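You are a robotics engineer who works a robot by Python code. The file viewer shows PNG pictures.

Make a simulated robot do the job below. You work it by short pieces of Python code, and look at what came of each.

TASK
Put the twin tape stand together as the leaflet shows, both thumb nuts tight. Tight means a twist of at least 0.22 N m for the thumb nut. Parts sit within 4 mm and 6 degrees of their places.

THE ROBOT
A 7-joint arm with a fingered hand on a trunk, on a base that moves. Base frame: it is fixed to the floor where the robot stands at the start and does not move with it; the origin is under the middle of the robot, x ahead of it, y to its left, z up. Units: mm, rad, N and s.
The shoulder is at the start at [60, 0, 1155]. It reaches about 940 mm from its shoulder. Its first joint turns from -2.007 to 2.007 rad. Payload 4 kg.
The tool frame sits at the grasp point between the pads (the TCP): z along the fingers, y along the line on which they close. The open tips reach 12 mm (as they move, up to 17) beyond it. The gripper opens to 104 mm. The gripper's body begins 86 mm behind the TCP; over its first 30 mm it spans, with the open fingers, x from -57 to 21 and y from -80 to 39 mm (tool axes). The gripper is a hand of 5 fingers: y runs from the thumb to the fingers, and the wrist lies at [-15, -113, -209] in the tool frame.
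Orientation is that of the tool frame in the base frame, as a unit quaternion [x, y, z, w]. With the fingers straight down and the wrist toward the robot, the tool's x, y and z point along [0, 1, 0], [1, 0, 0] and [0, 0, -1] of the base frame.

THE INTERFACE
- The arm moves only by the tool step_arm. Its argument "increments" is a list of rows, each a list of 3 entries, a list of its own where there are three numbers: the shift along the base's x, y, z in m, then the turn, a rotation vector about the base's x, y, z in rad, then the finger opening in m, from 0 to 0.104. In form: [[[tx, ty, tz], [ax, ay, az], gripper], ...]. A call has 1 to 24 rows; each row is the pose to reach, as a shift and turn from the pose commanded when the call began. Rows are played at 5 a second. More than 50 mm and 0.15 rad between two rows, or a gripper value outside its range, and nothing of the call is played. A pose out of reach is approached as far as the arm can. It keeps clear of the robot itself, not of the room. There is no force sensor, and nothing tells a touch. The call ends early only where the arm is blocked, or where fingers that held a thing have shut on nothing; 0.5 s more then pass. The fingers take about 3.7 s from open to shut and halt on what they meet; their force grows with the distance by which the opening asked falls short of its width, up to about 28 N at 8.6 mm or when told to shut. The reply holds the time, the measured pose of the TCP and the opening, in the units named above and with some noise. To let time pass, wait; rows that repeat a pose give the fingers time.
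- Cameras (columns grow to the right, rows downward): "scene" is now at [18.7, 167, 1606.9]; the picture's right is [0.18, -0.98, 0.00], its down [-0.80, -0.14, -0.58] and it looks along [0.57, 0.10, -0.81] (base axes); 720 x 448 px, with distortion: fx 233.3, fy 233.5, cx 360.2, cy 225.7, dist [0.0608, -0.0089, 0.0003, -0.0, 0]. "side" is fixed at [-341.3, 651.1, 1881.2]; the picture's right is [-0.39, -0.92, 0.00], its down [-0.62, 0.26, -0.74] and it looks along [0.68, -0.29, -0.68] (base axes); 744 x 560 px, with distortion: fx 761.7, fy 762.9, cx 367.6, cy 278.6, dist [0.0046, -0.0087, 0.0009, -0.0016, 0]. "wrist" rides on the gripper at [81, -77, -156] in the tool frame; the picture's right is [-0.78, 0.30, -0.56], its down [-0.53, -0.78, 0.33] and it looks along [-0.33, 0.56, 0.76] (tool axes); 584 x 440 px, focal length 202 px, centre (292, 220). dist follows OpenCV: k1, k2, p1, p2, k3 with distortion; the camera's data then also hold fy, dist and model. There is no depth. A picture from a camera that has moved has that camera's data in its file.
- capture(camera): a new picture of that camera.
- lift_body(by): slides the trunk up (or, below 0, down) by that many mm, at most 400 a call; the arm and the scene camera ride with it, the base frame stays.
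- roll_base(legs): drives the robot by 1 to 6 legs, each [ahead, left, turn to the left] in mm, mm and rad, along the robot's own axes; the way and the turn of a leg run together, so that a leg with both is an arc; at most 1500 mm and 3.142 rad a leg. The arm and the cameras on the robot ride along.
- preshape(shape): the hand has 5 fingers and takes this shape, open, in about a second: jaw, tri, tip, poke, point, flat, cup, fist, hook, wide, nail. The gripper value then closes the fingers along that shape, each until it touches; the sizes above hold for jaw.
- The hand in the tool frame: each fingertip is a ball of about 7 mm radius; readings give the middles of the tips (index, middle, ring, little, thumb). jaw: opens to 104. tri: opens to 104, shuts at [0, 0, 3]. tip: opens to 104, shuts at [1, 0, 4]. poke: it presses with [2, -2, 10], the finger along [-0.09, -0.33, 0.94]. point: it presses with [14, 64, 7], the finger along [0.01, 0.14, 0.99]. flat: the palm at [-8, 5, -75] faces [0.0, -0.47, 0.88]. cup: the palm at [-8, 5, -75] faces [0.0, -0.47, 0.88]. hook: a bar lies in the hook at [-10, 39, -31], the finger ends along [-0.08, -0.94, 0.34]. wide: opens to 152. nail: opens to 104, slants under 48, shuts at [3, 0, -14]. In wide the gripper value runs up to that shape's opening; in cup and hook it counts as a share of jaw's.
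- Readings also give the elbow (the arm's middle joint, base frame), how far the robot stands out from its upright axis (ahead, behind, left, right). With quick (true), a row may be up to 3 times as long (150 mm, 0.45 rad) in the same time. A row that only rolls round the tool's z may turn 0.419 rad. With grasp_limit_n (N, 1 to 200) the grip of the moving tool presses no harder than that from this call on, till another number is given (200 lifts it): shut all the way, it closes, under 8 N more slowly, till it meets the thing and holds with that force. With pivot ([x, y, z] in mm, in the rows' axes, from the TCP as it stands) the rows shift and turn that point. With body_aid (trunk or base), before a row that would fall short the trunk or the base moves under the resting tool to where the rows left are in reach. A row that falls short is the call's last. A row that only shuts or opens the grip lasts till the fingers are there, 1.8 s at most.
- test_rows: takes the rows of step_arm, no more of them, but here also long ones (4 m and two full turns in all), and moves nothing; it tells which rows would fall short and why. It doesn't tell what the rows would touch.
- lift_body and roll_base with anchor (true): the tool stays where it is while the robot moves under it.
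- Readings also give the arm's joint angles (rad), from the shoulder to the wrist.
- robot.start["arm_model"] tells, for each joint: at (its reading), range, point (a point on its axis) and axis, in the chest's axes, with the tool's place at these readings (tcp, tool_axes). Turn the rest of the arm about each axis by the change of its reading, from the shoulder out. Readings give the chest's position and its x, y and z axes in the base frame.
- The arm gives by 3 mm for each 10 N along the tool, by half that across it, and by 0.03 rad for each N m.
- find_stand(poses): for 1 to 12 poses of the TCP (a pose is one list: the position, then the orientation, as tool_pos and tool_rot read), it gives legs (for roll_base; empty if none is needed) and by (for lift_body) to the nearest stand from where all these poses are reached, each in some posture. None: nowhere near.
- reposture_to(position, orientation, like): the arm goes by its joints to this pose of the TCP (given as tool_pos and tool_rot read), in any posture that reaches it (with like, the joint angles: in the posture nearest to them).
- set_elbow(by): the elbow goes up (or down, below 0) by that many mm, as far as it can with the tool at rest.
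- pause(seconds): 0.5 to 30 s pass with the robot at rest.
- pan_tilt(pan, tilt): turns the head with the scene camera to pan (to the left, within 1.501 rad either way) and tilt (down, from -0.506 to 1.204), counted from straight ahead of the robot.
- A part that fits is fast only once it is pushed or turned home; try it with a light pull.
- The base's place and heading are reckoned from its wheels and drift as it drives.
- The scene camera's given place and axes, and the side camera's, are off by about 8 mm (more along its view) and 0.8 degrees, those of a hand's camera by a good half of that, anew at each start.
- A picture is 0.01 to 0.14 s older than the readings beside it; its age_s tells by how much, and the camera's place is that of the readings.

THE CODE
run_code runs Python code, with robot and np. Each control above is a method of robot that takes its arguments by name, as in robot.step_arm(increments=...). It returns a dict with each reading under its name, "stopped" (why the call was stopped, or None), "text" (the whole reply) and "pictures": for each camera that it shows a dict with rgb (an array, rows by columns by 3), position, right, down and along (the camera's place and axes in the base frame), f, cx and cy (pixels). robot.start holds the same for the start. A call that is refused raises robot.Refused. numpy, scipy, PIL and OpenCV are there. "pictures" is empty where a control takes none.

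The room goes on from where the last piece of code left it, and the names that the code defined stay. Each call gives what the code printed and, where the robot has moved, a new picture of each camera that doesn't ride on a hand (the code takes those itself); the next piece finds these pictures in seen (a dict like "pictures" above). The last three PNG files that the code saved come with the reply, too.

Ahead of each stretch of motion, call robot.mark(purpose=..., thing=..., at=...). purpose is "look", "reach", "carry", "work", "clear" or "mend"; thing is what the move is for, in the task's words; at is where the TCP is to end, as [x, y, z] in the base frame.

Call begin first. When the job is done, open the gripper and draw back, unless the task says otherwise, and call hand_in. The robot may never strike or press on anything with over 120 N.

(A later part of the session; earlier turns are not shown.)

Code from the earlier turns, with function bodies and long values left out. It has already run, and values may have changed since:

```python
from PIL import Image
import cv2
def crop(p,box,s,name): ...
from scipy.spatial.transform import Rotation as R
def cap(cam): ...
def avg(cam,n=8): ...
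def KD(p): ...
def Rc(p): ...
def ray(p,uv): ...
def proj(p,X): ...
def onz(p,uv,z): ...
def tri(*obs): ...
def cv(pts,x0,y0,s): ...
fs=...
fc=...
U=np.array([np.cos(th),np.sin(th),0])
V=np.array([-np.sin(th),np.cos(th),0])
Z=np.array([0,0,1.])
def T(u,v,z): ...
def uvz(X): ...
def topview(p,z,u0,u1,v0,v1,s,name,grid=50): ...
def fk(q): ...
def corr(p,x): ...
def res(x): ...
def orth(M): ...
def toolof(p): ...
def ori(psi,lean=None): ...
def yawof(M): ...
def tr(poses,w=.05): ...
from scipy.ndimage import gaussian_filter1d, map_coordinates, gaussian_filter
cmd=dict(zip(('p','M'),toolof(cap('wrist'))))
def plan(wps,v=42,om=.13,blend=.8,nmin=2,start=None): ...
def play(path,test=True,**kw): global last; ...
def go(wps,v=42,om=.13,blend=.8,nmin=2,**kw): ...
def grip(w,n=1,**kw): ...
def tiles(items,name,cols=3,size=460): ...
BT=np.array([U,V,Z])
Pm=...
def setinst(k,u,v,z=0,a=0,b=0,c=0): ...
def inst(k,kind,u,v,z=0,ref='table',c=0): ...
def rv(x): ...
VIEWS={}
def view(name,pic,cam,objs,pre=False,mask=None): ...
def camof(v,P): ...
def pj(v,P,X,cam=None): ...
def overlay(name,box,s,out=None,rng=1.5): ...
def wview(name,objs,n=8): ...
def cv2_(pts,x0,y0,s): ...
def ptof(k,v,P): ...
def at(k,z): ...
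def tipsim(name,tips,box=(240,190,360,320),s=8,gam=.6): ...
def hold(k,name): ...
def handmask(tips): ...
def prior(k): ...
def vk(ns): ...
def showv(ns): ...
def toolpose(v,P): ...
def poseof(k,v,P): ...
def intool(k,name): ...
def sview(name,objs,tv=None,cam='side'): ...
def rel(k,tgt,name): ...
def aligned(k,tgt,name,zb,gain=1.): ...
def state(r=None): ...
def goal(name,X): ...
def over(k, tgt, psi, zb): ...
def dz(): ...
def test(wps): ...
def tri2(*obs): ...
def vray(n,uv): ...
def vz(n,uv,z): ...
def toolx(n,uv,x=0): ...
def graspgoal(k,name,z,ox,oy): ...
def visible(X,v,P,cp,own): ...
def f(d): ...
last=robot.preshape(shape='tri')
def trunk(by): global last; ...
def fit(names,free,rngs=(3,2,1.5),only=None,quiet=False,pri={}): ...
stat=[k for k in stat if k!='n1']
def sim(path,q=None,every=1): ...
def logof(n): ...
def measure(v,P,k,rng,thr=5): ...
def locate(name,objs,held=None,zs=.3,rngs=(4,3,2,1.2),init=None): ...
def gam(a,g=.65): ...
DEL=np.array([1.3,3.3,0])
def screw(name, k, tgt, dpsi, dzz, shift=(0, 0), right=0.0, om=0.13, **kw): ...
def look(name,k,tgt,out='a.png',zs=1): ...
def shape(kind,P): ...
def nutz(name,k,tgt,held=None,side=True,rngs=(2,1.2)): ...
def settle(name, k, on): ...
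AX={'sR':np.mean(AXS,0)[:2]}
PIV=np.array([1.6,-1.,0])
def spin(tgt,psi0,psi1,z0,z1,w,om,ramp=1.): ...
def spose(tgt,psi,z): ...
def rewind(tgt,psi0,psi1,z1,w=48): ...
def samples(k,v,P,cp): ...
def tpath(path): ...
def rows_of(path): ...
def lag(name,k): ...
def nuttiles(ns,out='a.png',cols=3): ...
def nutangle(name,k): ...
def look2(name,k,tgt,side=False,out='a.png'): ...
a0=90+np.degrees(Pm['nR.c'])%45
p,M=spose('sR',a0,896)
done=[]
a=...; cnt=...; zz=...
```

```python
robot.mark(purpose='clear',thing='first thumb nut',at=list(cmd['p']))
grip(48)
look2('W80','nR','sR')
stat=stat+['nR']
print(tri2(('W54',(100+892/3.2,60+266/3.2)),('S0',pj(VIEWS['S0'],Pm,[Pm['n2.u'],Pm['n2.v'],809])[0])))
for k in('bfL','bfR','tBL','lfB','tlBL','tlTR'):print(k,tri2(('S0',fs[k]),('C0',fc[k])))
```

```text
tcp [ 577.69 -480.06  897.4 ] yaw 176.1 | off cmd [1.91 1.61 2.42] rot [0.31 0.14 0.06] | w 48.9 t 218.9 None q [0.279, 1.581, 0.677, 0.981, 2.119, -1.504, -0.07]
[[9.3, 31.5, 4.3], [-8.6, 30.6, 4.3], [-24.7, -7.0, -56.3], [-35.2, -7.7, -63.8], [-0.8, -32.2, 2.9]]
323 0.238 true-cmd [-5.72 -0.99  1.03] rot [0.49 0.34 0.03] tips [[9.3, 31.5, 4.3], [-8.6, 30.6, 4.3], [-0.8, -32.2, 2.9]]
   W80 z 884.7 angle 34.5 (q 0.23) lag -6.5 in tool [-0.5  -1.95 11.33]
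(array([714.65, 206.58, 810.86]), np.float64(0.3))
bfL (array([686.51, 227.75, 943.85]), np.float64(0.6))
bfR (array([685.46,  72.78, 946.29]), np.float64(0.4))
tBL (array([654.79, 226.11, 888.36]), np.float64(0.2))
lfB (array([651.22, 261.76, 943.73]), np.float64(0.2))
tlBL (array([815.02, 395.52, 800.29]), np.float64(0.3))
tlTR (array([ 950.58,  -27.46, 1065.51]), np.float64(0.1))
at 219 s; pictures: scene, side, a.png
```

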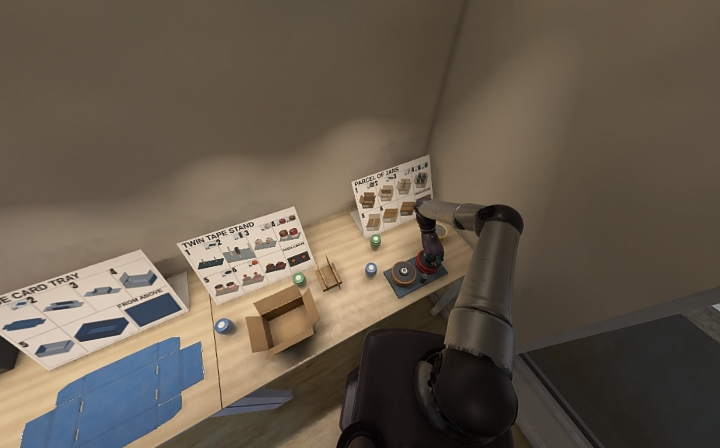

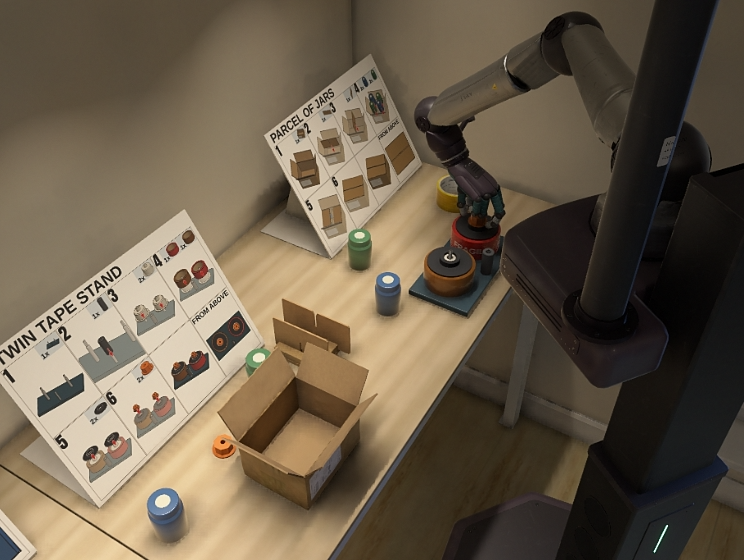

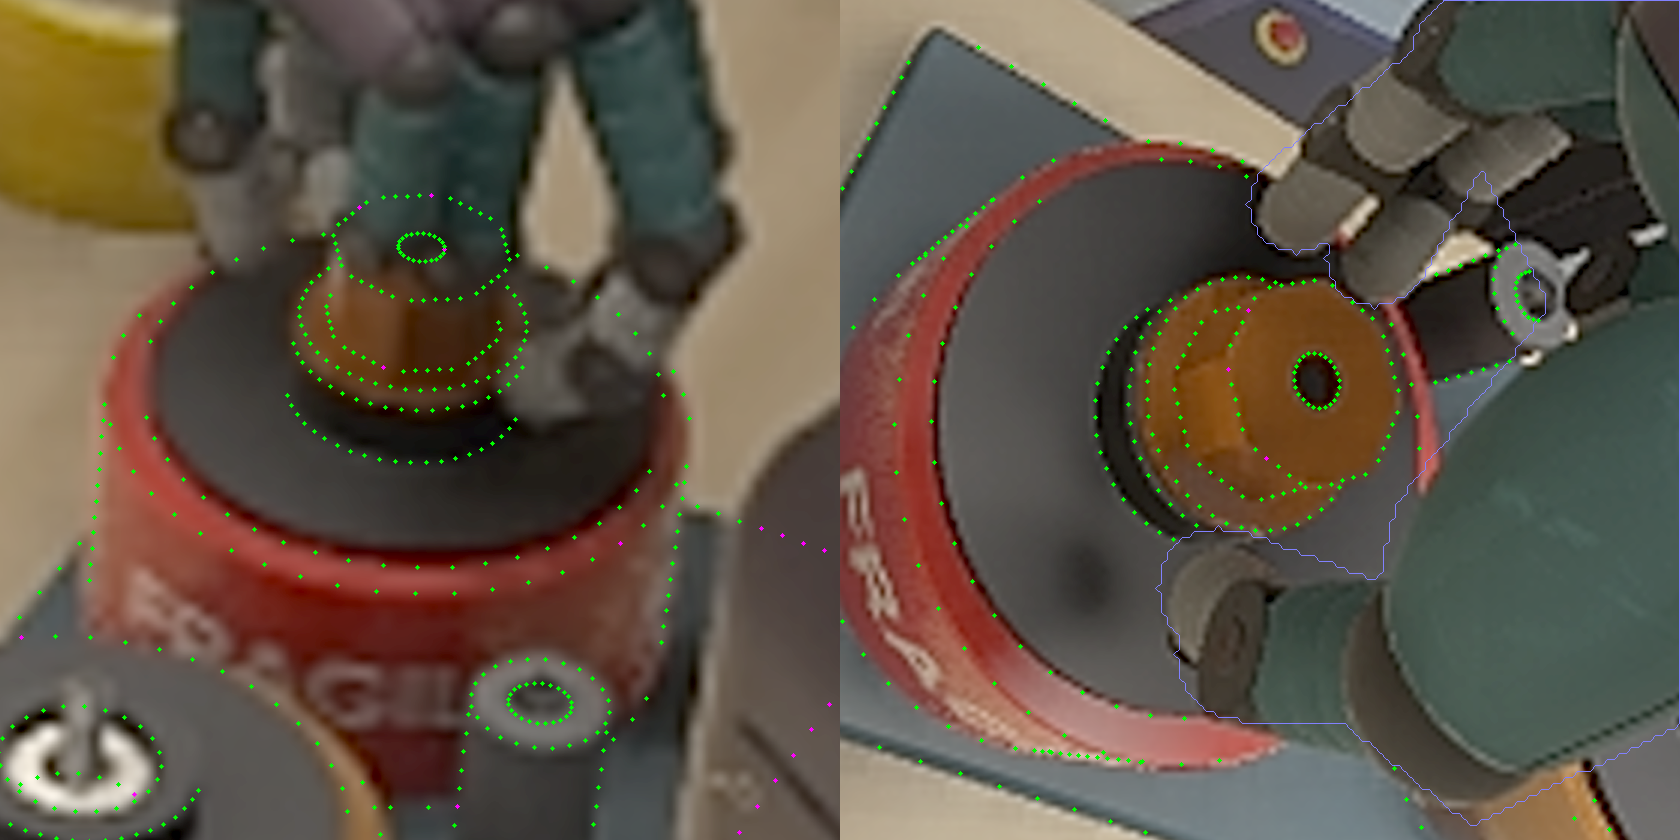

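```python
jg2=vz('S0',fs['jg2'],878.4);print(jg2)
caps=[((0,-31,3),(0,-40,-20),9),((0,-40,-20),(0,-42,-48),12),((0,-42,-48),(0,-38,-90),20),((9,31,4),(9,42,-12),8),((9,42,-12),(10,47,-38),9),((10,47,-38),(12,27,-83),12),((-9,31,4),(-9,47,-38),9),((-9,47,-38),(-9,27,-83),11),((-27,15,-42),(-30,25,-82),10),((-45,10,-50),(-48,18,-85),10),((5,20,-92),(3,-62,-125),19),((-40,15,-92),(-38,-62,-125),19),((-15,-65,-145),(-15,-113,-209),44),((84,-82,-163),(88,-88,-172),20),((84,-82,-163),(10,-85,-172),7)]
HS=np.vstack([np.c_[np.linspace(a,b,8),np.full(8,r)] for a,b,r in caps])
def quad(a,b,c,d,n=30):
    s=np.linspace(0,1,n)[:,None,None];t=np.linspace(0,1,n)[None,:,None];a,b,c,d=map(np.array,(a,b,c,d));return ((a*(1-s)+b*s)*(1-t)+(d*(1-s)+c*s)*t).reshape(-1,3)
def cyl(u,v,r,h):return np.array([[u+rr*np.cos(a),v+rr*np.sin(a),z] for a in np.linspace(0,6.28,24) for rr,z in[(r,x) for x in np.linspace(800,h,12)]+[(r*.5,h),(0,h)]])
from scipy.spatial import cKDTree
OBS={'flap':np.r_[quad((654,72,890),(654,227,890),(686,228,945),(686,72,946)),quad((654,72,800),(654,227,800),(654,227,890),(654,72,890))],'lflap':quad((530,227,890),(652,227,890),(651,262,944),(530,262,944)),'rflap':quad((530,72,890),(652,72,890),(652,35,943),(532,33,943)),'fflap':quad((530,72,890),(530,227,890),(492,227,947),(492,71,947)),
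'leaflet':quad((801,-22,800),(815,396,800),(964,391,1066),(950,-27,1066),80),'jg2':cyl(jg2[0],jg2[1],24,879),'jb2':cyl(691,363,24,879),'div':np.r_[quad((646,-82,800),(792,-80,800),(792,-80,882),(646,-82,882)),quad((660,-27,800),(776,-27,800),(776,-27,882),(660,-27,882))],'jb':cyl(647,-230,24,879),'jg':cyl(767,-319,24,879),'L':cyl(571,-350,22,903),'leaf2':quad((830,-300,800),(826,-716,800),(976,-716,1066),(979,-300,1066),60)}
KT={k:cKDTree(v) for k,v in OBS.items()}
def clear(p,M):
    X=(p+HS[:,:3]@M.T)@BT.T;return {k:round(float((t.query(X)[0]-HS[:,3]).min())) for k,t in KT.items()}
def leanori(psi,lu,lv=0): return rv(V*np.radians(lu)-U*np.radians(lv))@ori(psi)
for lu in(0,5,10,15):
    for psi in(70,80,90,100,110,120,135):
        M=leanori(psi,lu);c=clear(at('n2',812),M);w=uvz(at('n2',812)+M@[-15,-113,-209]);print(lu,psi,{k:v for k,v in c.items() if v<45},'wrist dist',round(np.linalg.norm(w-[213,-153,1340])),round(np.linalg.norm(w-[213,-153,1180])))
```

```text
[739.99  63.45 878.4 ]
0 70 {'flap': -20} wrist dist 626 561
0 80 {'flap': -9, 'lflap': 44} wrist dist 640 577
0 90 {'flap': 2, 'lflap': 40} wrist dist 656 594
0 100 {'flap': 13, 'lflap': 35} wrist dist 673 613
0 110 {'flap': 16, 'lflap': 30} wrist dist 690 632
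0 120 {'flap': 9, 'lflap': 26} wrist dist 708 651
0 135 {'flap': 10, 'lflap': 22} wrist dist 733 679
5 70 {'flap': -8} wrist dist 639 576
5 80 {'flap': 3} wrist dist 654 593
5 90 {'flap': 14} wrist dist 671 611
5 100 {'flap': 22, 'lflap': 42} wrist dist 689 630
5 110 {'flap': 14, 'lflap': 36} wrist dist 707 650
5 120 {'flap': 13, 'lflap': 32} wrist dist 725 669
5 135 {'flap': 13, 'lflap': 26} wrist dist 751 696
10 70 {'flap': 4} wrist dist 653 592
10 80 {'flap': 15} wrist dist 670 609
10 90 {'flap': 26} wrist dist 687 628
10 100 {'flap': 20} wrist dist 706 647
10 110 {'flap': 16, 'lflap': 42} wrist dist 725 667
10 120 {'flap': 22, 'lflap': 37, 'leaflet': 44} wrist dist 743 686
10 135 {'flap': 17, 'lflap': 30, 'leaflet': 25} wrist dist 769 714
15 70 {'flap': 16} wrist dist 669 609
15 80 {'flap': 27} wrist dist 686 626
15 90 {'flap': 27} wrist dist 704 644
15 100 {'flap': 22} wrist dist 723 664
15 110 {'flap': 23, 'leaflet': 41} wrist dist 742 684
15 120 {'flap': 29, 'lflap': 41, 'leaflet': 25} wrist dist 761 703
15 135 {'flap': 21, 'lflap': 33, 'leaflet': 5} wrist dist 788 731
at 219 s; pictures: none, as the robot has not moved
```

```python
def pathclear(path):
    cs=[clear(p,M) for p,M,_ in path];return {k:min(c[k] for c in cs) for k in cs[0]}
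wps=[(cmd['p']+Z*40,),(T(590,-400,975),ori(-130)),(T(620,-230,1005),ori(-50)),(T(675,-30,1015),ori(35)),(T(735,165,1015),ori(94))]
pa=plan(wps,v=40,om=.3,blend=1.)
st=dict(p=pa[-1][0],M=pa[-1][1],w=48);Mg=leanori(94,8)
# lean is blended in over the last rows
pa=plan(wps+[(T(748,204,1005),Mg)],v=40,om=.3,blend=.5)
for a,b in zip(pa[:-1],pa[1:]):
    r=a[1].T@R.from_matrix(b[1]@a[1].T).as_rotvec();print(uvz(b[0]),r)
print(len(pa),pathclear(pa),tpath(pa))
pb=plan([(T(748,204,905),),(at('n2',845)+U*8,),(at('n2',812),)],v=10,start=dict(p=pa[-1][0],M=Mg,w=48));print(pathclear(pb))
```

```text
[ 576.24 -479.06  930.6 ] [ 0.    0.   -0.03]
[ 579.94 -457.8   946.67] [ 0.    0.   -0.25]
[ 584.28 -432.87  958.89] [ 0.    0.   -0.29]
[ 588.67 -407.67  970.96] [ 0.    0.   -0.29]
[ 594.22 -376.08  979.21] [ 0.    0.   -0.29]
[ 600.4  -341.06  985.4 ] [ 0.    0.   -0.29]
[ 606.59 -306.02  991.59] [ 0.    0.   -0.29]
[ 612.77 -270.97  997.77] [ 0.    0.   -0.29]
[ 619.19 -235.82 1003.7 ] [ 0.    0.   -0.29]
[ 628.45 -199.29 1006.53] [ 0.    0.   -0.28]
[ 638.61 -162.33 1008.38] [ 0.    0.   -0.27]
[ 648.77 -125.37 1010.23] [ 0.    0.   -0.27]
[ 658.94  -88.41 1012.08] [ 0.    0.   -0.27]
[ 669.1   -51.45 1013.92] [ 0.    0.   -0.27]
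[ 679.75  -14.61 1014.98] [ 0.    0.   -0.24]
[ 691.02   22.07 1015.  ] [ 0.    0.   -0.19]
[ 702.31   58.75 1015.  ] [ 0.    0.   -0.19]
[ 713.59   95.43 1015.  ] [ 0.    0.   -0.19]
[ 724.88  132.11 1015.  ] [ 0.    0.   -0.19]
[ 736.26  168.54 1013.34] [ 0.    0.02 -0.16]
[ 745.05  195.16 1007.26] [-0.01  0.08 -0.02]
[ 748.  204. 1005.] [-0.    0.03 -0.  ]
23 {'flap': 60, 'lflap': 99, 'rflap': 69, 'fflap': 190, 'leaflet': 120, 'jg2': 123, 'jb2': 159, 'div': 118, 'jb': 107, 'jg': 153, 'L': 63, 'leaf2': 231} every row is in reach
{'flap': 25, 'lflap': 49, 'rflap': 72, 'fflap': 141, 'leaflet': 55, 'jg2': 49, 'jb2': 76, 'div': 133, 'jb': 306, 'jg': 368, 'L': 433, 'leaf2': 381}
at 219 s; pictures: scene, side
```

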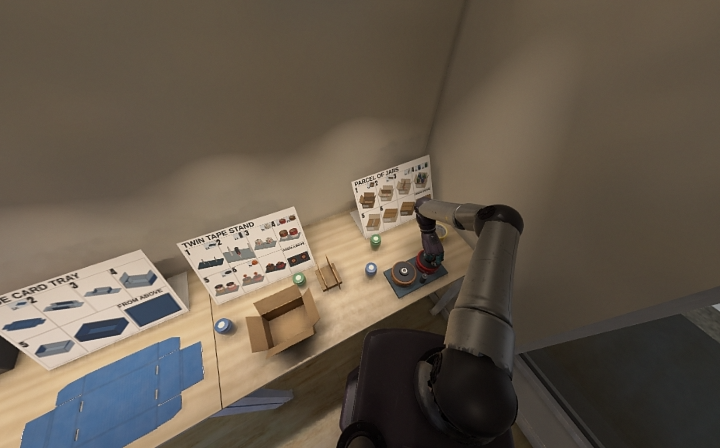

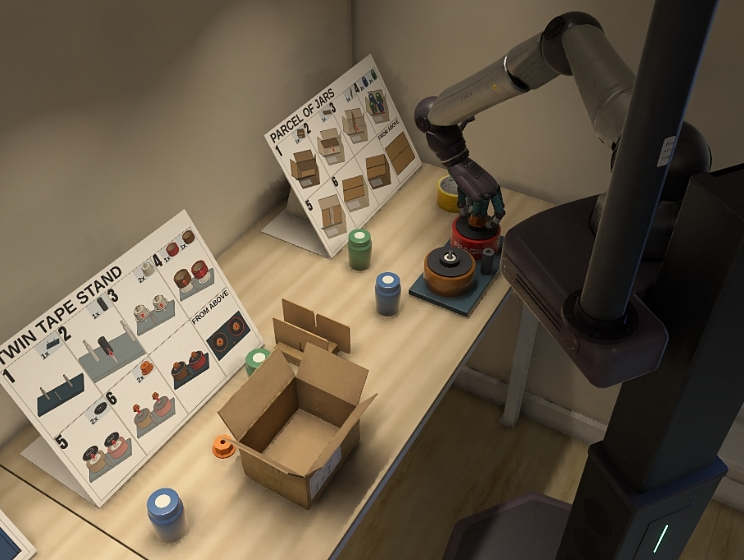

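```python
wps=[(cmd['p']+Z*42,),(T(590,-400,975),ori(-128)),(T(620,-230,1005),ori(-45)),(T(675,-30,1015),ori(42)),(T(724,130,1015),ori(94)),(T(748,204,1005),Mg)]
pa=plan(wps,v=42,om=.31,blend=.5);print(len(pa))
robot.mark(purpose='reach',thing='second thumb nut',at=list(at('n2',813)))
play(pa)
print(last['elbow'],last['chest position'])
inst('jg2','jar',jg2[0],jg2[1])
def locate(name,objs,held=None,zs=.3,rngs=(3,2,1.2)):
    M=BT@cmd['M'];exp=uvz(cmd['p'])+M@DEL+[-5,1.2,1]
    pic=cap('wrist');init=orth(Rc(pic))@BT.T@(exp-uvz(toolof(pic)[0]))
    v=wview(name,objs+([held] if held else []));v['cmd']=dict(cmd);v['read']=last;ks=vk([name]);m=list(init)+[0,0,0];Pm.update(zip(ks,m));pri={k:(a,b) for k,a,b in zip(ks,m,[2,2,2,.002,.002,.002])}
    try:
        fit([name],ks[:3],only=objs,quiet=True,rngs=(5,4),pri=pri);print(*fit([name],ks,only=objs,quiet=True,rngs=rngs,pri=pri),end=' ')
    except ValueError:print('no landmarks')
    tp,tM=toolpose(v,Pm);print('true-cmd',tp-uvz(cmd['p']),'rot',np.degrees(R.from_matrix(tM@M.T).as_rotvec()))
    if held:fit([name],[held+'.'+a for a in 'uvzabc'],only=[held],pri={held+'.z':(Pm[held+'.z'],zs)},rngs=rngs)
locate('W81',['n2','jb2']);overlay('W81',(0,0,584,440),2.3,'a.png')
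```

```text
22
Traceback (most recent call last):
  File "code83", line 5, in <module>
    play(pa)
    ~~~~^^^^
  File "code9", line 38, in play
    last=r=robot.step_arm(increments=rows,**kw)
           ~~~~~~~~~~~~~~^^^^^^^^^^^^^^^^^^^^^^
Refused: row 3 steps farther than a row can; nothing moved
at 219 s; pictures: scene, side
```

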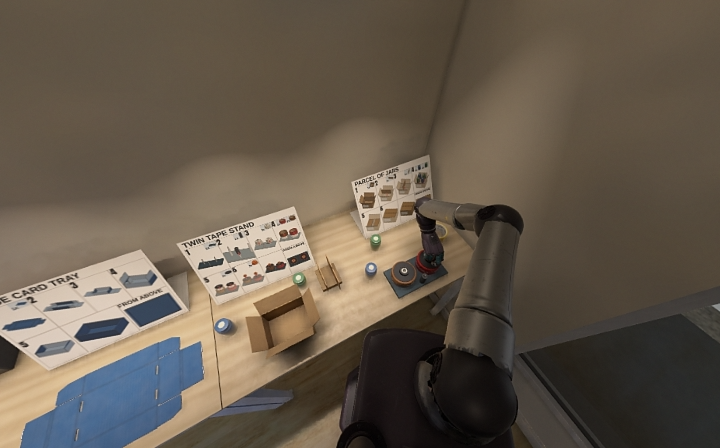

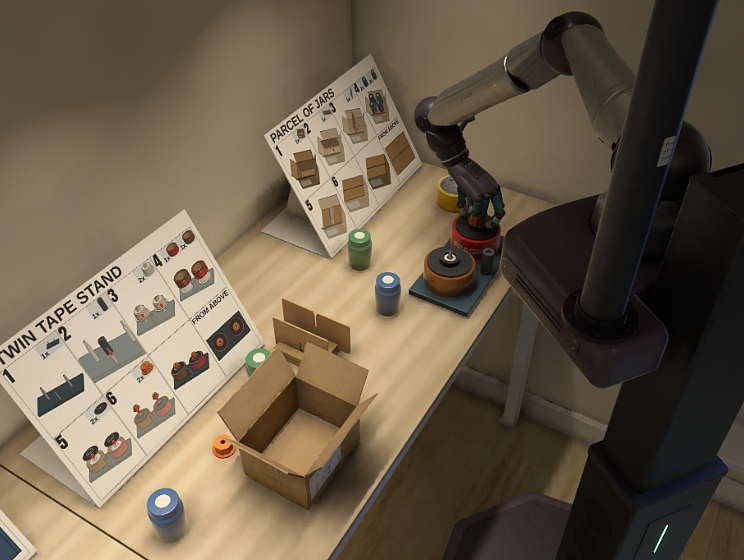

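```python
go([(cmd['p']+Z*42,),(T(590,-400,975),ori(-125)),(T(624,-200,1006),ori(-22))],om=.144,blend=.5)
go([(T(675,-30,1015),ori(36)),(T(724,130,1015),leanori(80,3)),(T(748,204,1005),Mg)],om=.144,blend=.8)
print(last['elbow'],last['chest position'])
inst('jg2','jar',jg2[0],jg2[1])
def locate(name,objs,held=None,zs=.3,rngs=(3,2,1.2)):
    M=BT@cmd['M'];exp=uvz(cmd['p'])+M@DEL+[-5,1.2,1]
    pic=cap('wrist');init=orth(Rc(pic))@BT.T@(exp-uvz(toolof(pic)[0]))
    v=wview(name,objs+([held] if held else []));v['cmd']=dict(cmd);v['read']=last;ks=vk([name]);m=list(init)+[0,0,0];Pm.update(zip(ks,m));pri={k:(a,b) for k,a,b in zip(ks,m,[2,2,2,.002,.002,.002])}
    try:
        fit([name],ks[:3],only=objs,quiet=True,rngs=(5,4),pri=pri);print(*fit([name],ks,only=objs,quiet=True,rngs=rngs,pri=pri),end=' ')
    except ValueError:print('no landmarks')
    tp,tM=toolpose(v,Pm);print('true-cmd',tp-uvz(cmd['p']),'rot',np.degrees(R.from_matrix(tM@M.T).as_rotvec()))
    if held:fit([name],[held+'.'+a for a in 'uvzabc'],only=[held],pri={held+'.z':(Pm[held+'.z'],zs)},rngs=rngs)
locate('W81',['n2','jb2']);overlay('W81',(0,0,584,440),2.3,'a.png')
```

```text
tcp [ 625.32 -199.78 1007.6 ] yaw -22.0 | off cmd [1.32 0.22 1.6 ] rot [-0.16  0.55  0.02] | w 48.9 t 224.4 None q [0.028, 1.04, 0.648, 2.18, 0.679, -0.84, -0.785]
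tcp [ 747.85  205.36 1007.3 ] yaw 94.2 | off cmd [-0.15  1.36  2.3 ] rot [-0.02  0.13  0.27] | w 48.9 t 228.3 None q [-0.827, 1.433, 0.553, 0.785, 0.15, 0.935, -1.414]
[498.2, 253.9, 1388.9] [206.1, 3.6, 1339.4]
164 0.143 true-cmd [-6.19  4.2   0.83] rot [0.01 0.12 0.09]
at 228 s; pictures: scene, side, a.png
```

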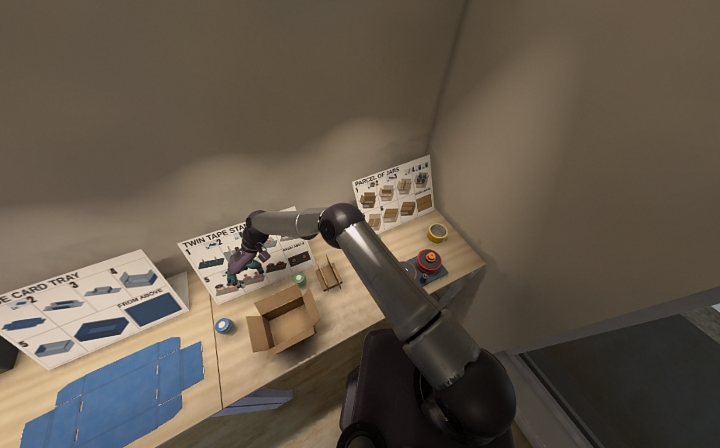

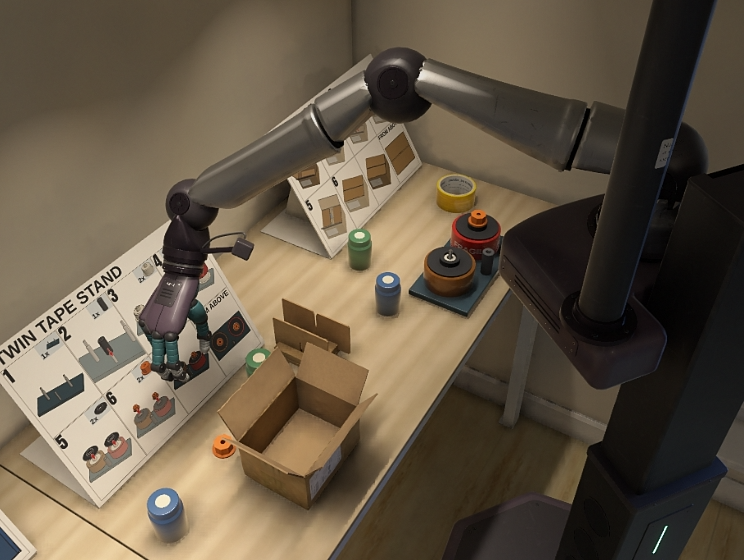

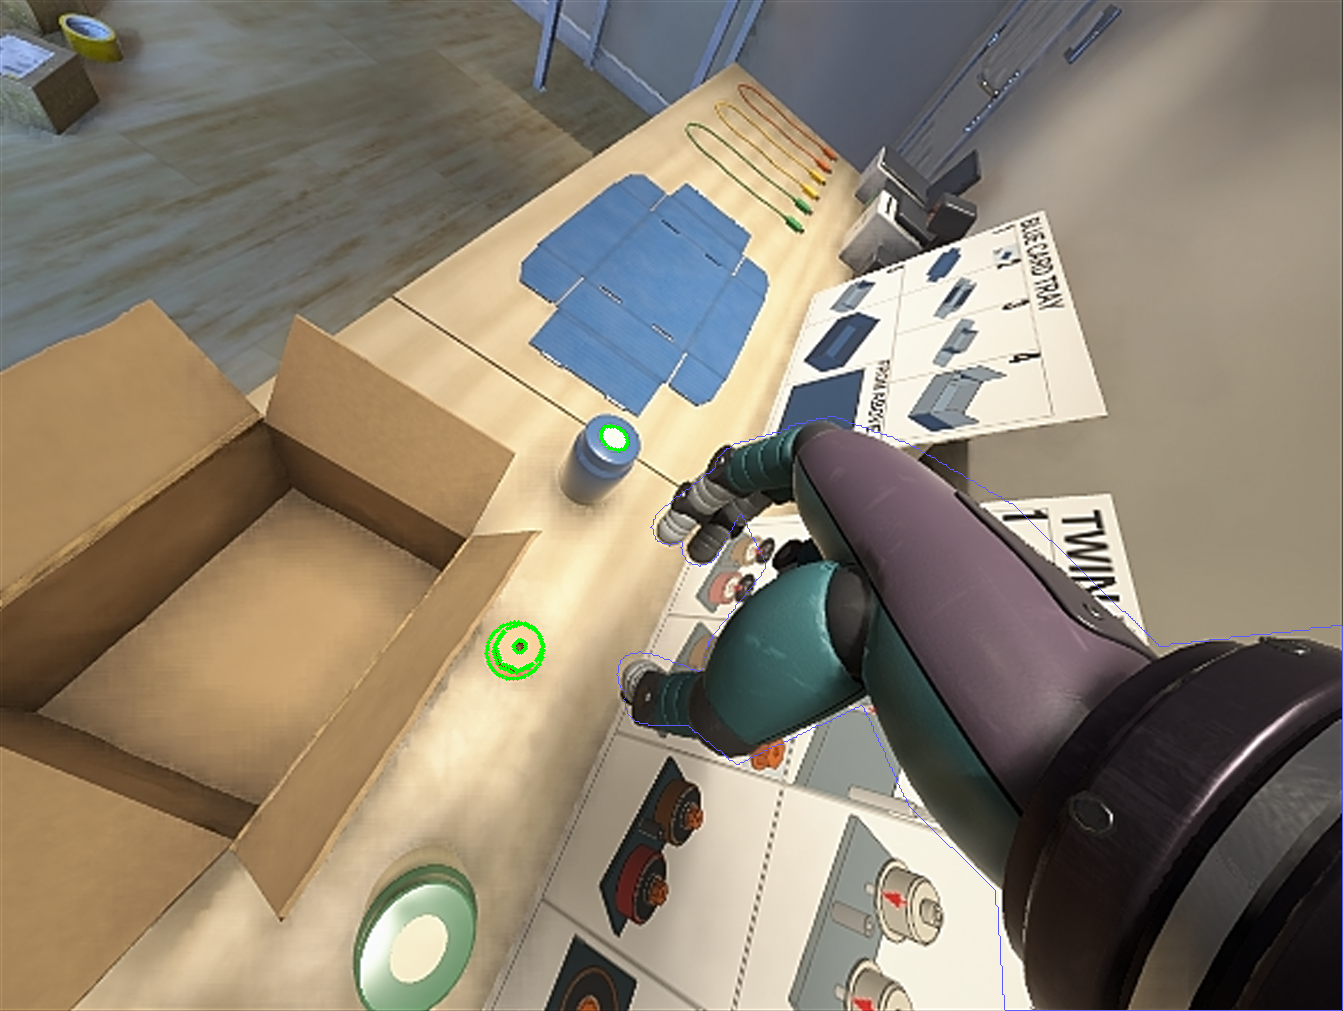

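```python
import inspect
print(cmd, uvz(cmd['p']))
```

```text
{'p': array([ 483.12,  606.39, 1005.  ]), 'M': array([[-0.76, -0.64, -0.11],
       [-0.64,  0.76, -0.08],
       [ 0.14,  0.01, -0.99]]), 'w': 48.0} [ 748.  204. 1005.]
at 228 s; pictures: none, as the robot has not moved
```

```python
print(nutangle('W81','n2'), np.degrees(Pm['n2.c']), Pm['n2.u'],Pm['n2.v'],Pm['n2.z'], PIV, DEL)
print(VIEWS['W81']['objs'])
Image.fromarray(gam(overlay('W81',(150,120,450,400),4))).save('a.png')
```

```text
(np.float64(8.0), np.float32(0.14927816)) 3.7183714134740966 715.3673161075706 205.7663291075139 0.0 [ 1.6 -1.   0. ] [1.3 3.3 0. ]
['n2', 'jb2']
at 228 s; pictures: a.png
```

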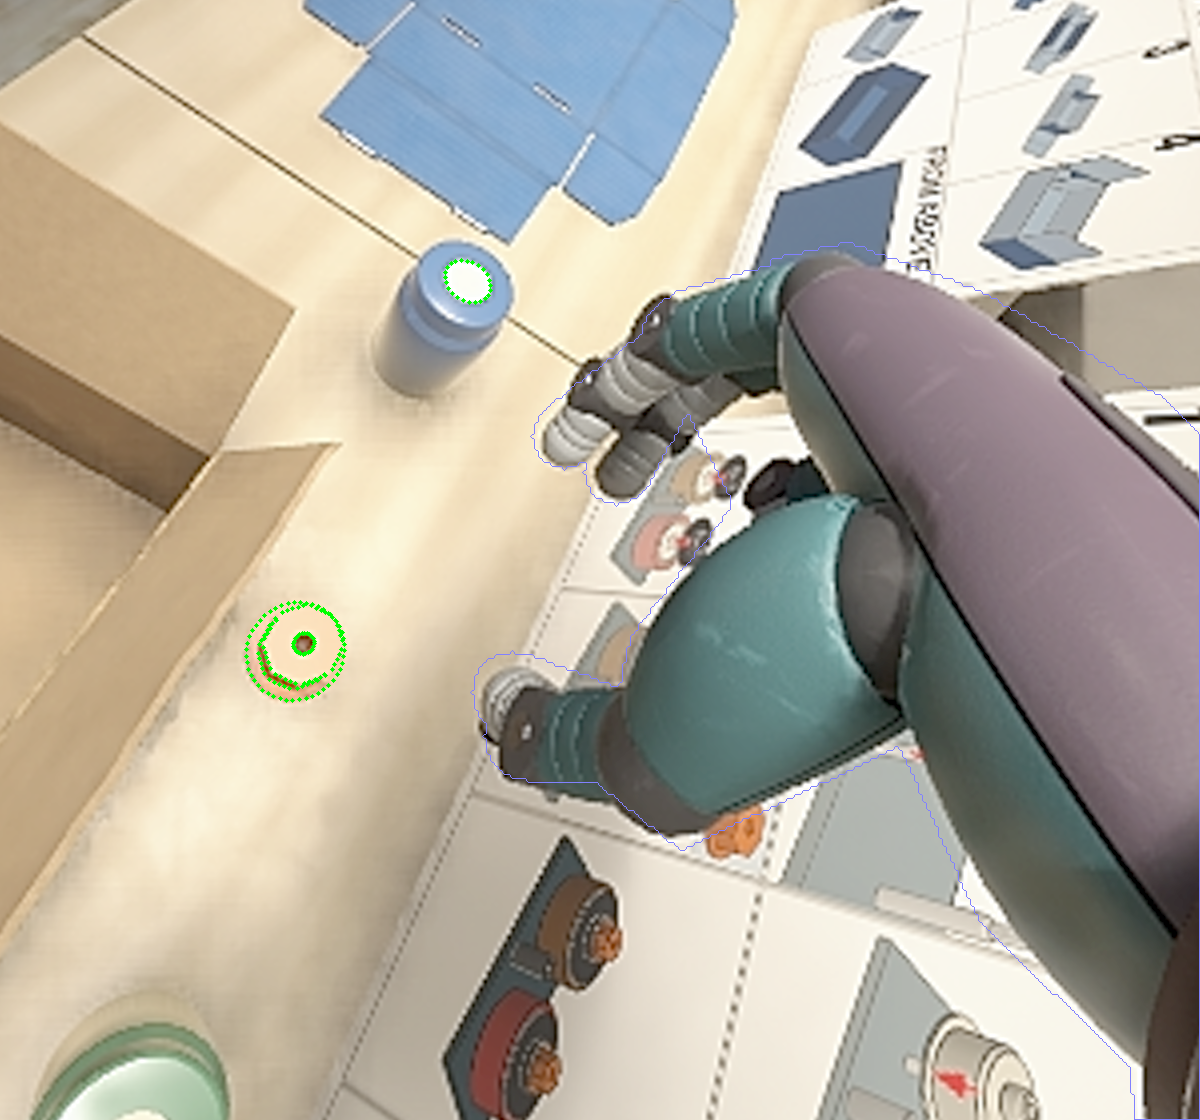

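```python
off=T(-6,4,0)-T(0,0,0)
for z in (1005,980,955,930,905): print(z,clear(T(748,204,z),Mg),clear(T(748,204,z)+off,Mg))
for psi in (94,98):
    M=leanori(psi,8)
    for p in (T(738,203,875),T(729,202,845),T(721.5,199,813)): print(psi,uvz(p),clear(p,M),clear(p+off,M))
print(uvz(graspgoal('n2','W81',813.3,-.7,-3.5)))
print(last['text'])
```

```text
1005 {'flap': 69, 'lflap': 99, 'rflap': 167, 'fflap': 227, 'leaflet': 120, 'jg2': 141, 'jb2': 159, 'div': 224, 'jb': 399, 'jg': 465, 'L': 515, 'leaf2': 410} {'flap': 65, 'lflap': 93, 'rflap': 167, 'fflap': 222, 'leaflet': 126, 'jg2': 143, 'jb2': 155, 'div': 228, 'jb': 401, 'jg': 468, 'L': 517, 'leaf2': 416}
980 {'flap': 52, 'lflap': 88, 'rflap': 156, 'fflap': 216, 'leaflet': 108, 'jg2': 121, 'jb2': 142, 'div': 212, 'jb': 391, 'jg': 450, 'L': 502, 'leaf2': 403} {'flap': 48, 'lflap': 81, 'rflap': 155, 'fflap': 211, 'leaflet': 114, 'jg2': 124, 'jb2': 137, 'div': 216, 'jb': 393, 'jg': 453, 'L': 504, 'leaf2': 409}
955 {'flap': 43, 'lflap': 82, 'rflap': 145, 'fflap': 208, 'leaflet': 96, 'jg2': 104, 'jb2': 127, 'div': 200, 'jb': 383, 'jg': 435, 'L': 490, 'leaf2': 397} {'flap': 38, 'lflap': 75, 'rflap': 144, 'fflap': 202, 'leaflet': 101, 'jg2': 107, 'jb2': 122, 'div': 204, 'jb': 385, 'jg': 438, 'L': 492, 'leaf2': 403}
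930 {'flap': 45, 'lflap': 78, 'rflap': 136, 'fflap': 202, 'leaflet': 84, 'jg2': 90, 'jb2': 112, 'div': 191, 'jb': 373, 'jg': 421, 'L': 479, 'leaf2': 392} {'flap': 41, 'lflap': 72, 'rflap': 135, 'fflap': 196, 'leaflet': 89, 'jg2': 93, 'jb2': 108, 'div': 194, 'jb': 374, 'jg': 424, 'L': 481, 'leaf2': 398}
905 {'flap': 47, 'lflap': 77, 'rflap': 129, 'fflap': 199, 'leaflet': 72, 'jg2': 78, 'jb2': 101, 'div': 182, 'jb': 360, 'jg': 408, 'L': 469, 'leaf2': 387} {'flap': 43, 'lflap': 71, 'rflap': 128, 'fflap': 193, 'leaflet': 77, 'jg2': 81, 'jb2': 96, 'div': 185, 'jb': 361, 'jg': 411, 'L': 472, 'leaf2': 392}
94 [738. 203. 875.] {'flap': 37, 'lflap': 67, 'rflap': 115, 'fflap': 189, 'leaflet': 66, 'jg2': 65, 'jb2': 91, 'div': 169, 'jb': 340, 'jg': 392, 'L': 456, 'leaf2': 383} {'flap': 32, 'lflap': 61, 'rflap': 113, 'fflap': 183, 'leaflet': 71, 'jg2': 69, 'jb2': 86, 'div': 173, 'jb': 341, 'jg': 395, 'L': 458, 'leaf2': 389}
94 [729. 202. 845.] {'flap': 31, 'lflap': 60, 'rflap': 91, 'fflap': 171, 'leaflet': 59, 'jg2': 54, 'jb2': 83, 'div': 150, 'jb': 321, 'jg': 377, 'L': 444, 'leaf2': 380} {'flap': 25, 'lflap': 54, 'rflap': 93, 'fflap': 166, 'leaflet': 64, 'jg2': 58, 'jb2': 78, 'div': 154, 'jb': 322, 'jg': 381, 'L': 445, 'leaf2': 385}
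94 [721.5 199.  813. ] {'flap': 24, 'lflap': 54, 'rflap': 68, 'fflap': 147, 'leaflet': 49, 'jg2': 47, 'jb2': 84, 'div': 129, 'jb': 302, 'jg': 363, 'L': 430, 'leaf2': 373} {'flap': 26, 'lflap': 48, 'rflap': 71, 'fflap': 142, 'leaflet': 55, 'jg2': 48, 'jb2': 79, 'div': 132, 'jb': 304, 'jg': 366, 'L': 431, 'leaf2': 379}
98 [738. 203. 875.] {'flap': 34, 'lflap': 64, 'rflap': 113, 'fflap': 187, 'leaflet': 67, 'jg2': 66, 'jb2': 91, 'div': 170, 'jb': 339, 'jg': 393, 'L': 452, 'leaf2': 382} {'flap': 29, 'lflap': 58, 'rflap': 114, 'fflap': 181, 'leaflet': 72, 'jg2': 69, 'jb2': 86, 'div': 173, 'jb': 342, 'jg': 396, 'L': 454, 'leaf2': 388}
98 [729. 202. 845.] {'flap': 30, 'lflap': 57, 'rflap': 88, 'fflap': 175, 'leaflet': 60, 'jg2': 54, 'jb2': 83, 'div': 151, 'jb': 323, 'jg': 379, 'L': 440, 'leaf2': 379} {'flap': 24, 'lflap': 51, 'rflap': 90, 'fflap': 170, 'leaflet': 65, 'jg2': 58, 'jb2': 78, 'div': 154, 'jb': 326, 'jg': 382, 'L': 442, 'leaf2': 384}
98 [721.5 199.  813. ] {'flap': 21, 'lflap': 52, 'rflap': 64, 'fflap': 151, 'leaflet': 51, 'jg2': 48, 'jb2': 84, 'div': 129, 'jb': 306, 'jg': 364, 'L': 428, 'leaf2': 372} {'flap': 23, 'lflap': 46, 'rflap': 66, 'fflap': 146, 'leaflet': 56, 'jg2': 49, 'jb2': 80, 'div': 133, 'jb': 307, 'jg': 368, 'L': 431, 'leaf2': 378}
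[720.62 205.   812.6 ]
t: 228.3
tool_pos: [482.2, 607.4, 1007.3]
tool_rot: [-0.345, 0.936, -0.02, -0.068]
width: 48.9
shape: tri
fingertips: [[9.3, 31.5, 4.3], [-8.6, 30.6, 4.3], [-24.7, -7.0, -56.3], [-37.2, -8.9, -62.3], [-0.8, -32.2, 2.9]]
joint angles: [-0.827, 1.433, 0.553, 0.785, 0.15, 0.935, -1.414]
elbow: [498.2, 253.9, 1388.9]
joints allow a turn about the tool's z of: [2.793, -0.349]
trunk travel left (down, up): [-920.0, 70.0]
robot x, y, heading: [202.6, 3.7, -0.007]
stands out: [453.0, 276.0, 671.0, 276.0]
chest position: [206.1, 3.6, 1339.4]
chest axes: [[1.0, -0.0018, -0.0013], [0.0018, 1.0, -0.0026], [0.0014, 0.0026, 1.0]]
head pan, tilt: [0.176, 0.949]
at 228 s; pictures: none, as the robot has not moved
```

```python
robot.mark(purpose='reach',thing='second thumb nut',at=[float(x) for x in graspgoal('n2','W81',813.3,-.7,-3.5)])
trunk(-100)
locate('W82',['n2','jb2'])
print(nutangle('W82','n2'), uvz(graspgoal('n2','W82',813.3,-.7,-3.5)))
Image.fromarray(gam(overlay('W82',(150,120,450,400),4))).save('a.png')
```

```text
tcp [747.58 204.31 907.6 ] yaw 94.1 | off cmd [-0.42  0.31  2.6 ] rot [-0.06  0.02  0.16] | w 48.9 t 230.0 None q [-0.829, 1.429, 0.545, 0.789, 0.161, 0.932, -1.417]
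157 0.125 true-cmd [-6.07  4.37  1.49] rot [ 0.08  0.01 -0.07]
(np.float64(4.5), np.float32(0.19946718)) [720.51 204.84 811.95]
at 230 s; pictures: scene, side, a.png
```

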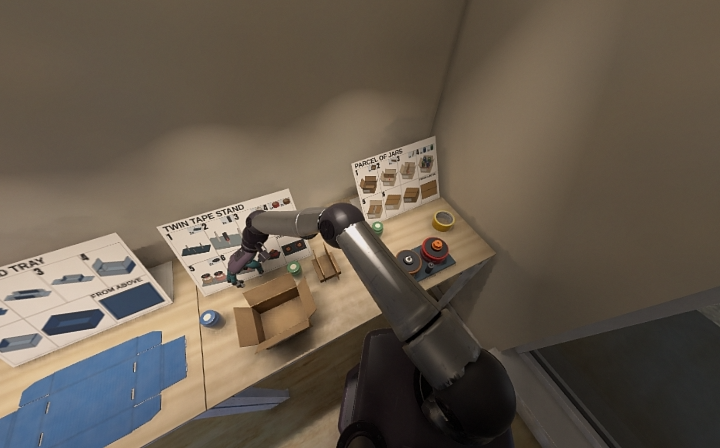

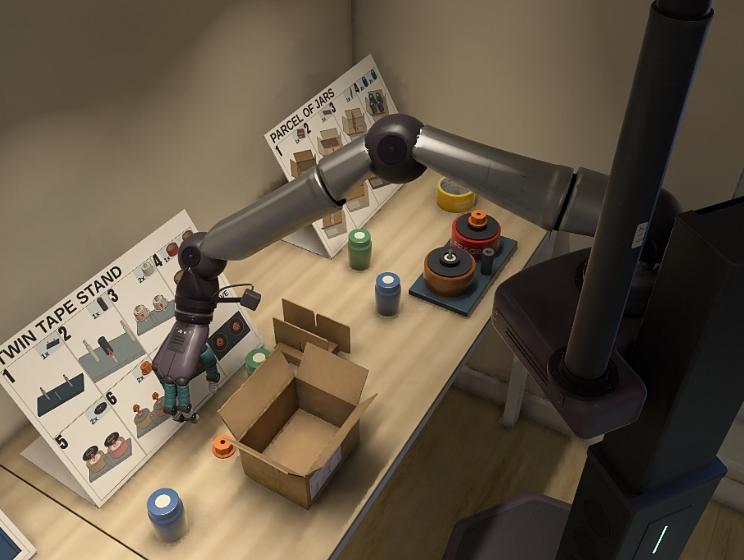

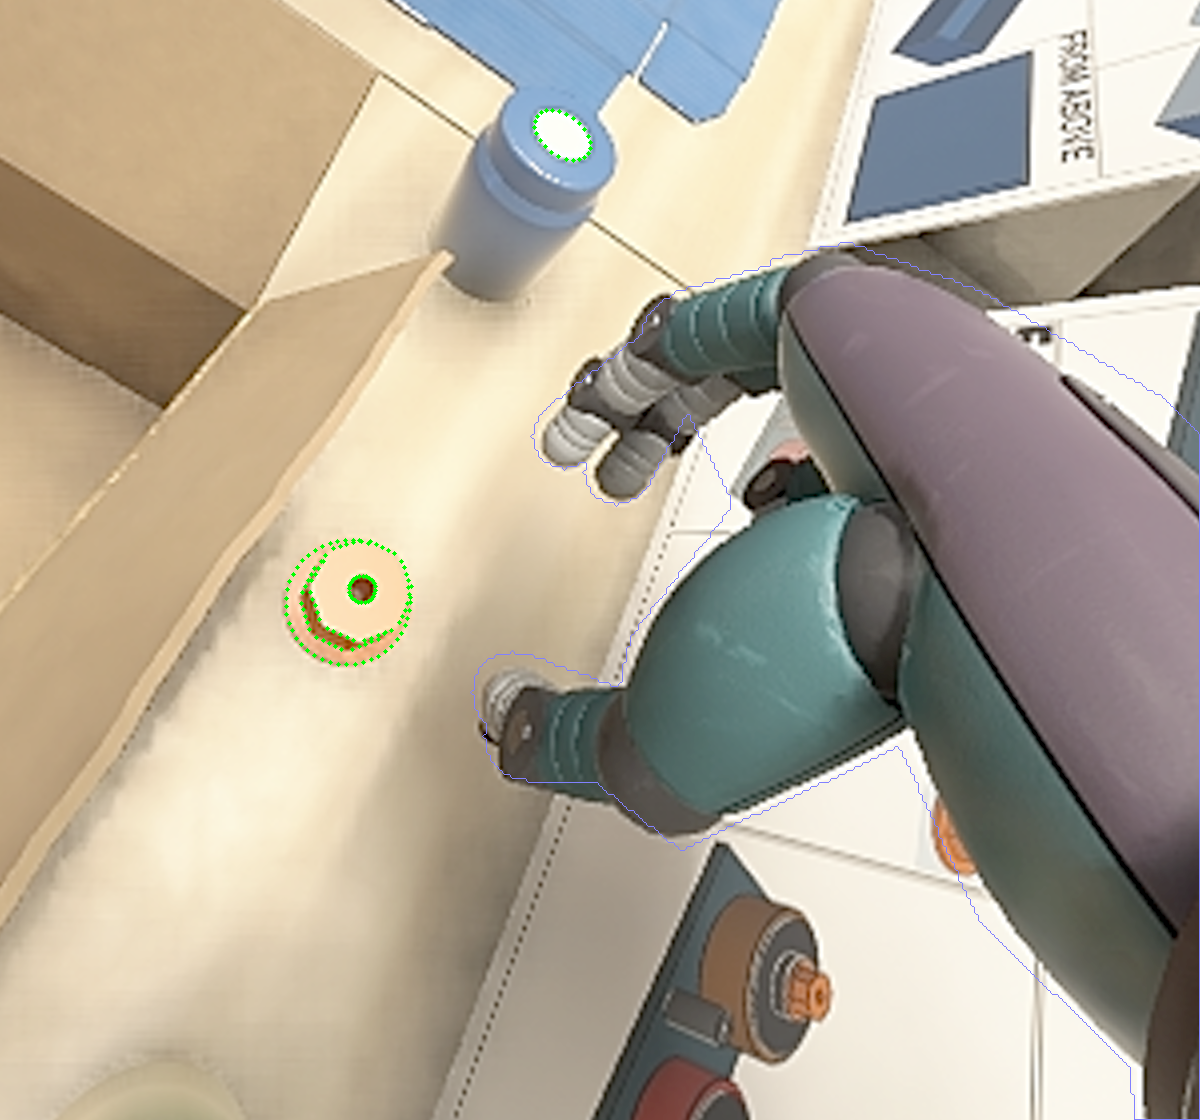

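```python
print({k:round(v,2) for k,v in Pm.items() if k.startswith('n.') or k.startswith('n1H')})
g=graspgoal('n2','W82',813.6,-.7,-3.5)
for lu in (3,4,5,6):
    M=leanori(94.5,lu);path=plan([(g+T(7,0,32)-T(0,0,0),M,48),(g,M,48)])
    print(lu,pathclear(path)['flap'],pathclear([(p+off,m,w) for p,m,w in path])['flap'],tpath(path))
```

```text
{'n.rf': np.float64(20.01), 'n.hf': np.float64(2.26), 'n.ro': np.float64(16.11), 'n.h': np.float64(18.28), 'n.ri': np.float64(4.09), 'n1H.u': np.float64(3.58), 'n1H.v': np.float64(-4.87), 'n1H.z': np.float64(10.0), 'n1H.a': np.float64(0.1), 'n1H.b': np.float64(0.09), 'n1H.c': np.float64(-1.44), 'n.hk': np.float64(2.63)}
3 19 13 every row is in reach
4 21 16 every row is in reach
5 24 18 every row is in reach
6 25 20 every row is in reach
at 230 s; pictures: scene, side
```

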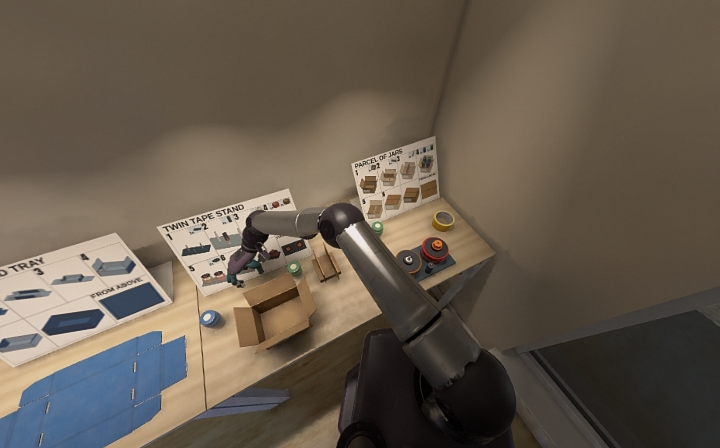

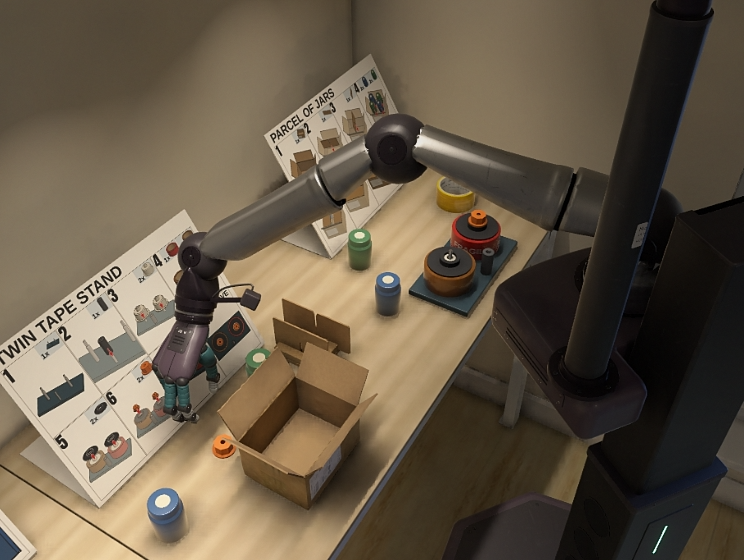

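```python
Mg=leanori(94.5,5)
go([(g+T(5,0,28)-T(0,0,0),Mg,48)],v=25)
locate('W83',['n2','jb2'])
print(nutangle('W83','n2'), uvz(graspgoal('n2','W83',813.5,-.7,-3.5)))
Image.fromarray(gam(overlay('W83',(150,120,450,400),4))).save('a.png')
```

```text
tcp [724.98 206.11 841.1 ] yaw 94.5 | off cmd [-0.53  1.27  0.85] rot [-0.23  0.07  0.06] | w 48.9 t 231.5 None q [-0.82, 1.504, 0.557, 0.876, 0.147, 0.754, -1.504]
30 0.122 true-cmd [-7.03  4.93  0.28] rot [-0.11  0.13 -0.1 ]
(np.float64(40.5), np.float32(0.009507462)) [721.44 204.27 813.3 ]
at 231 s; pictures: scene, side, a.png
```

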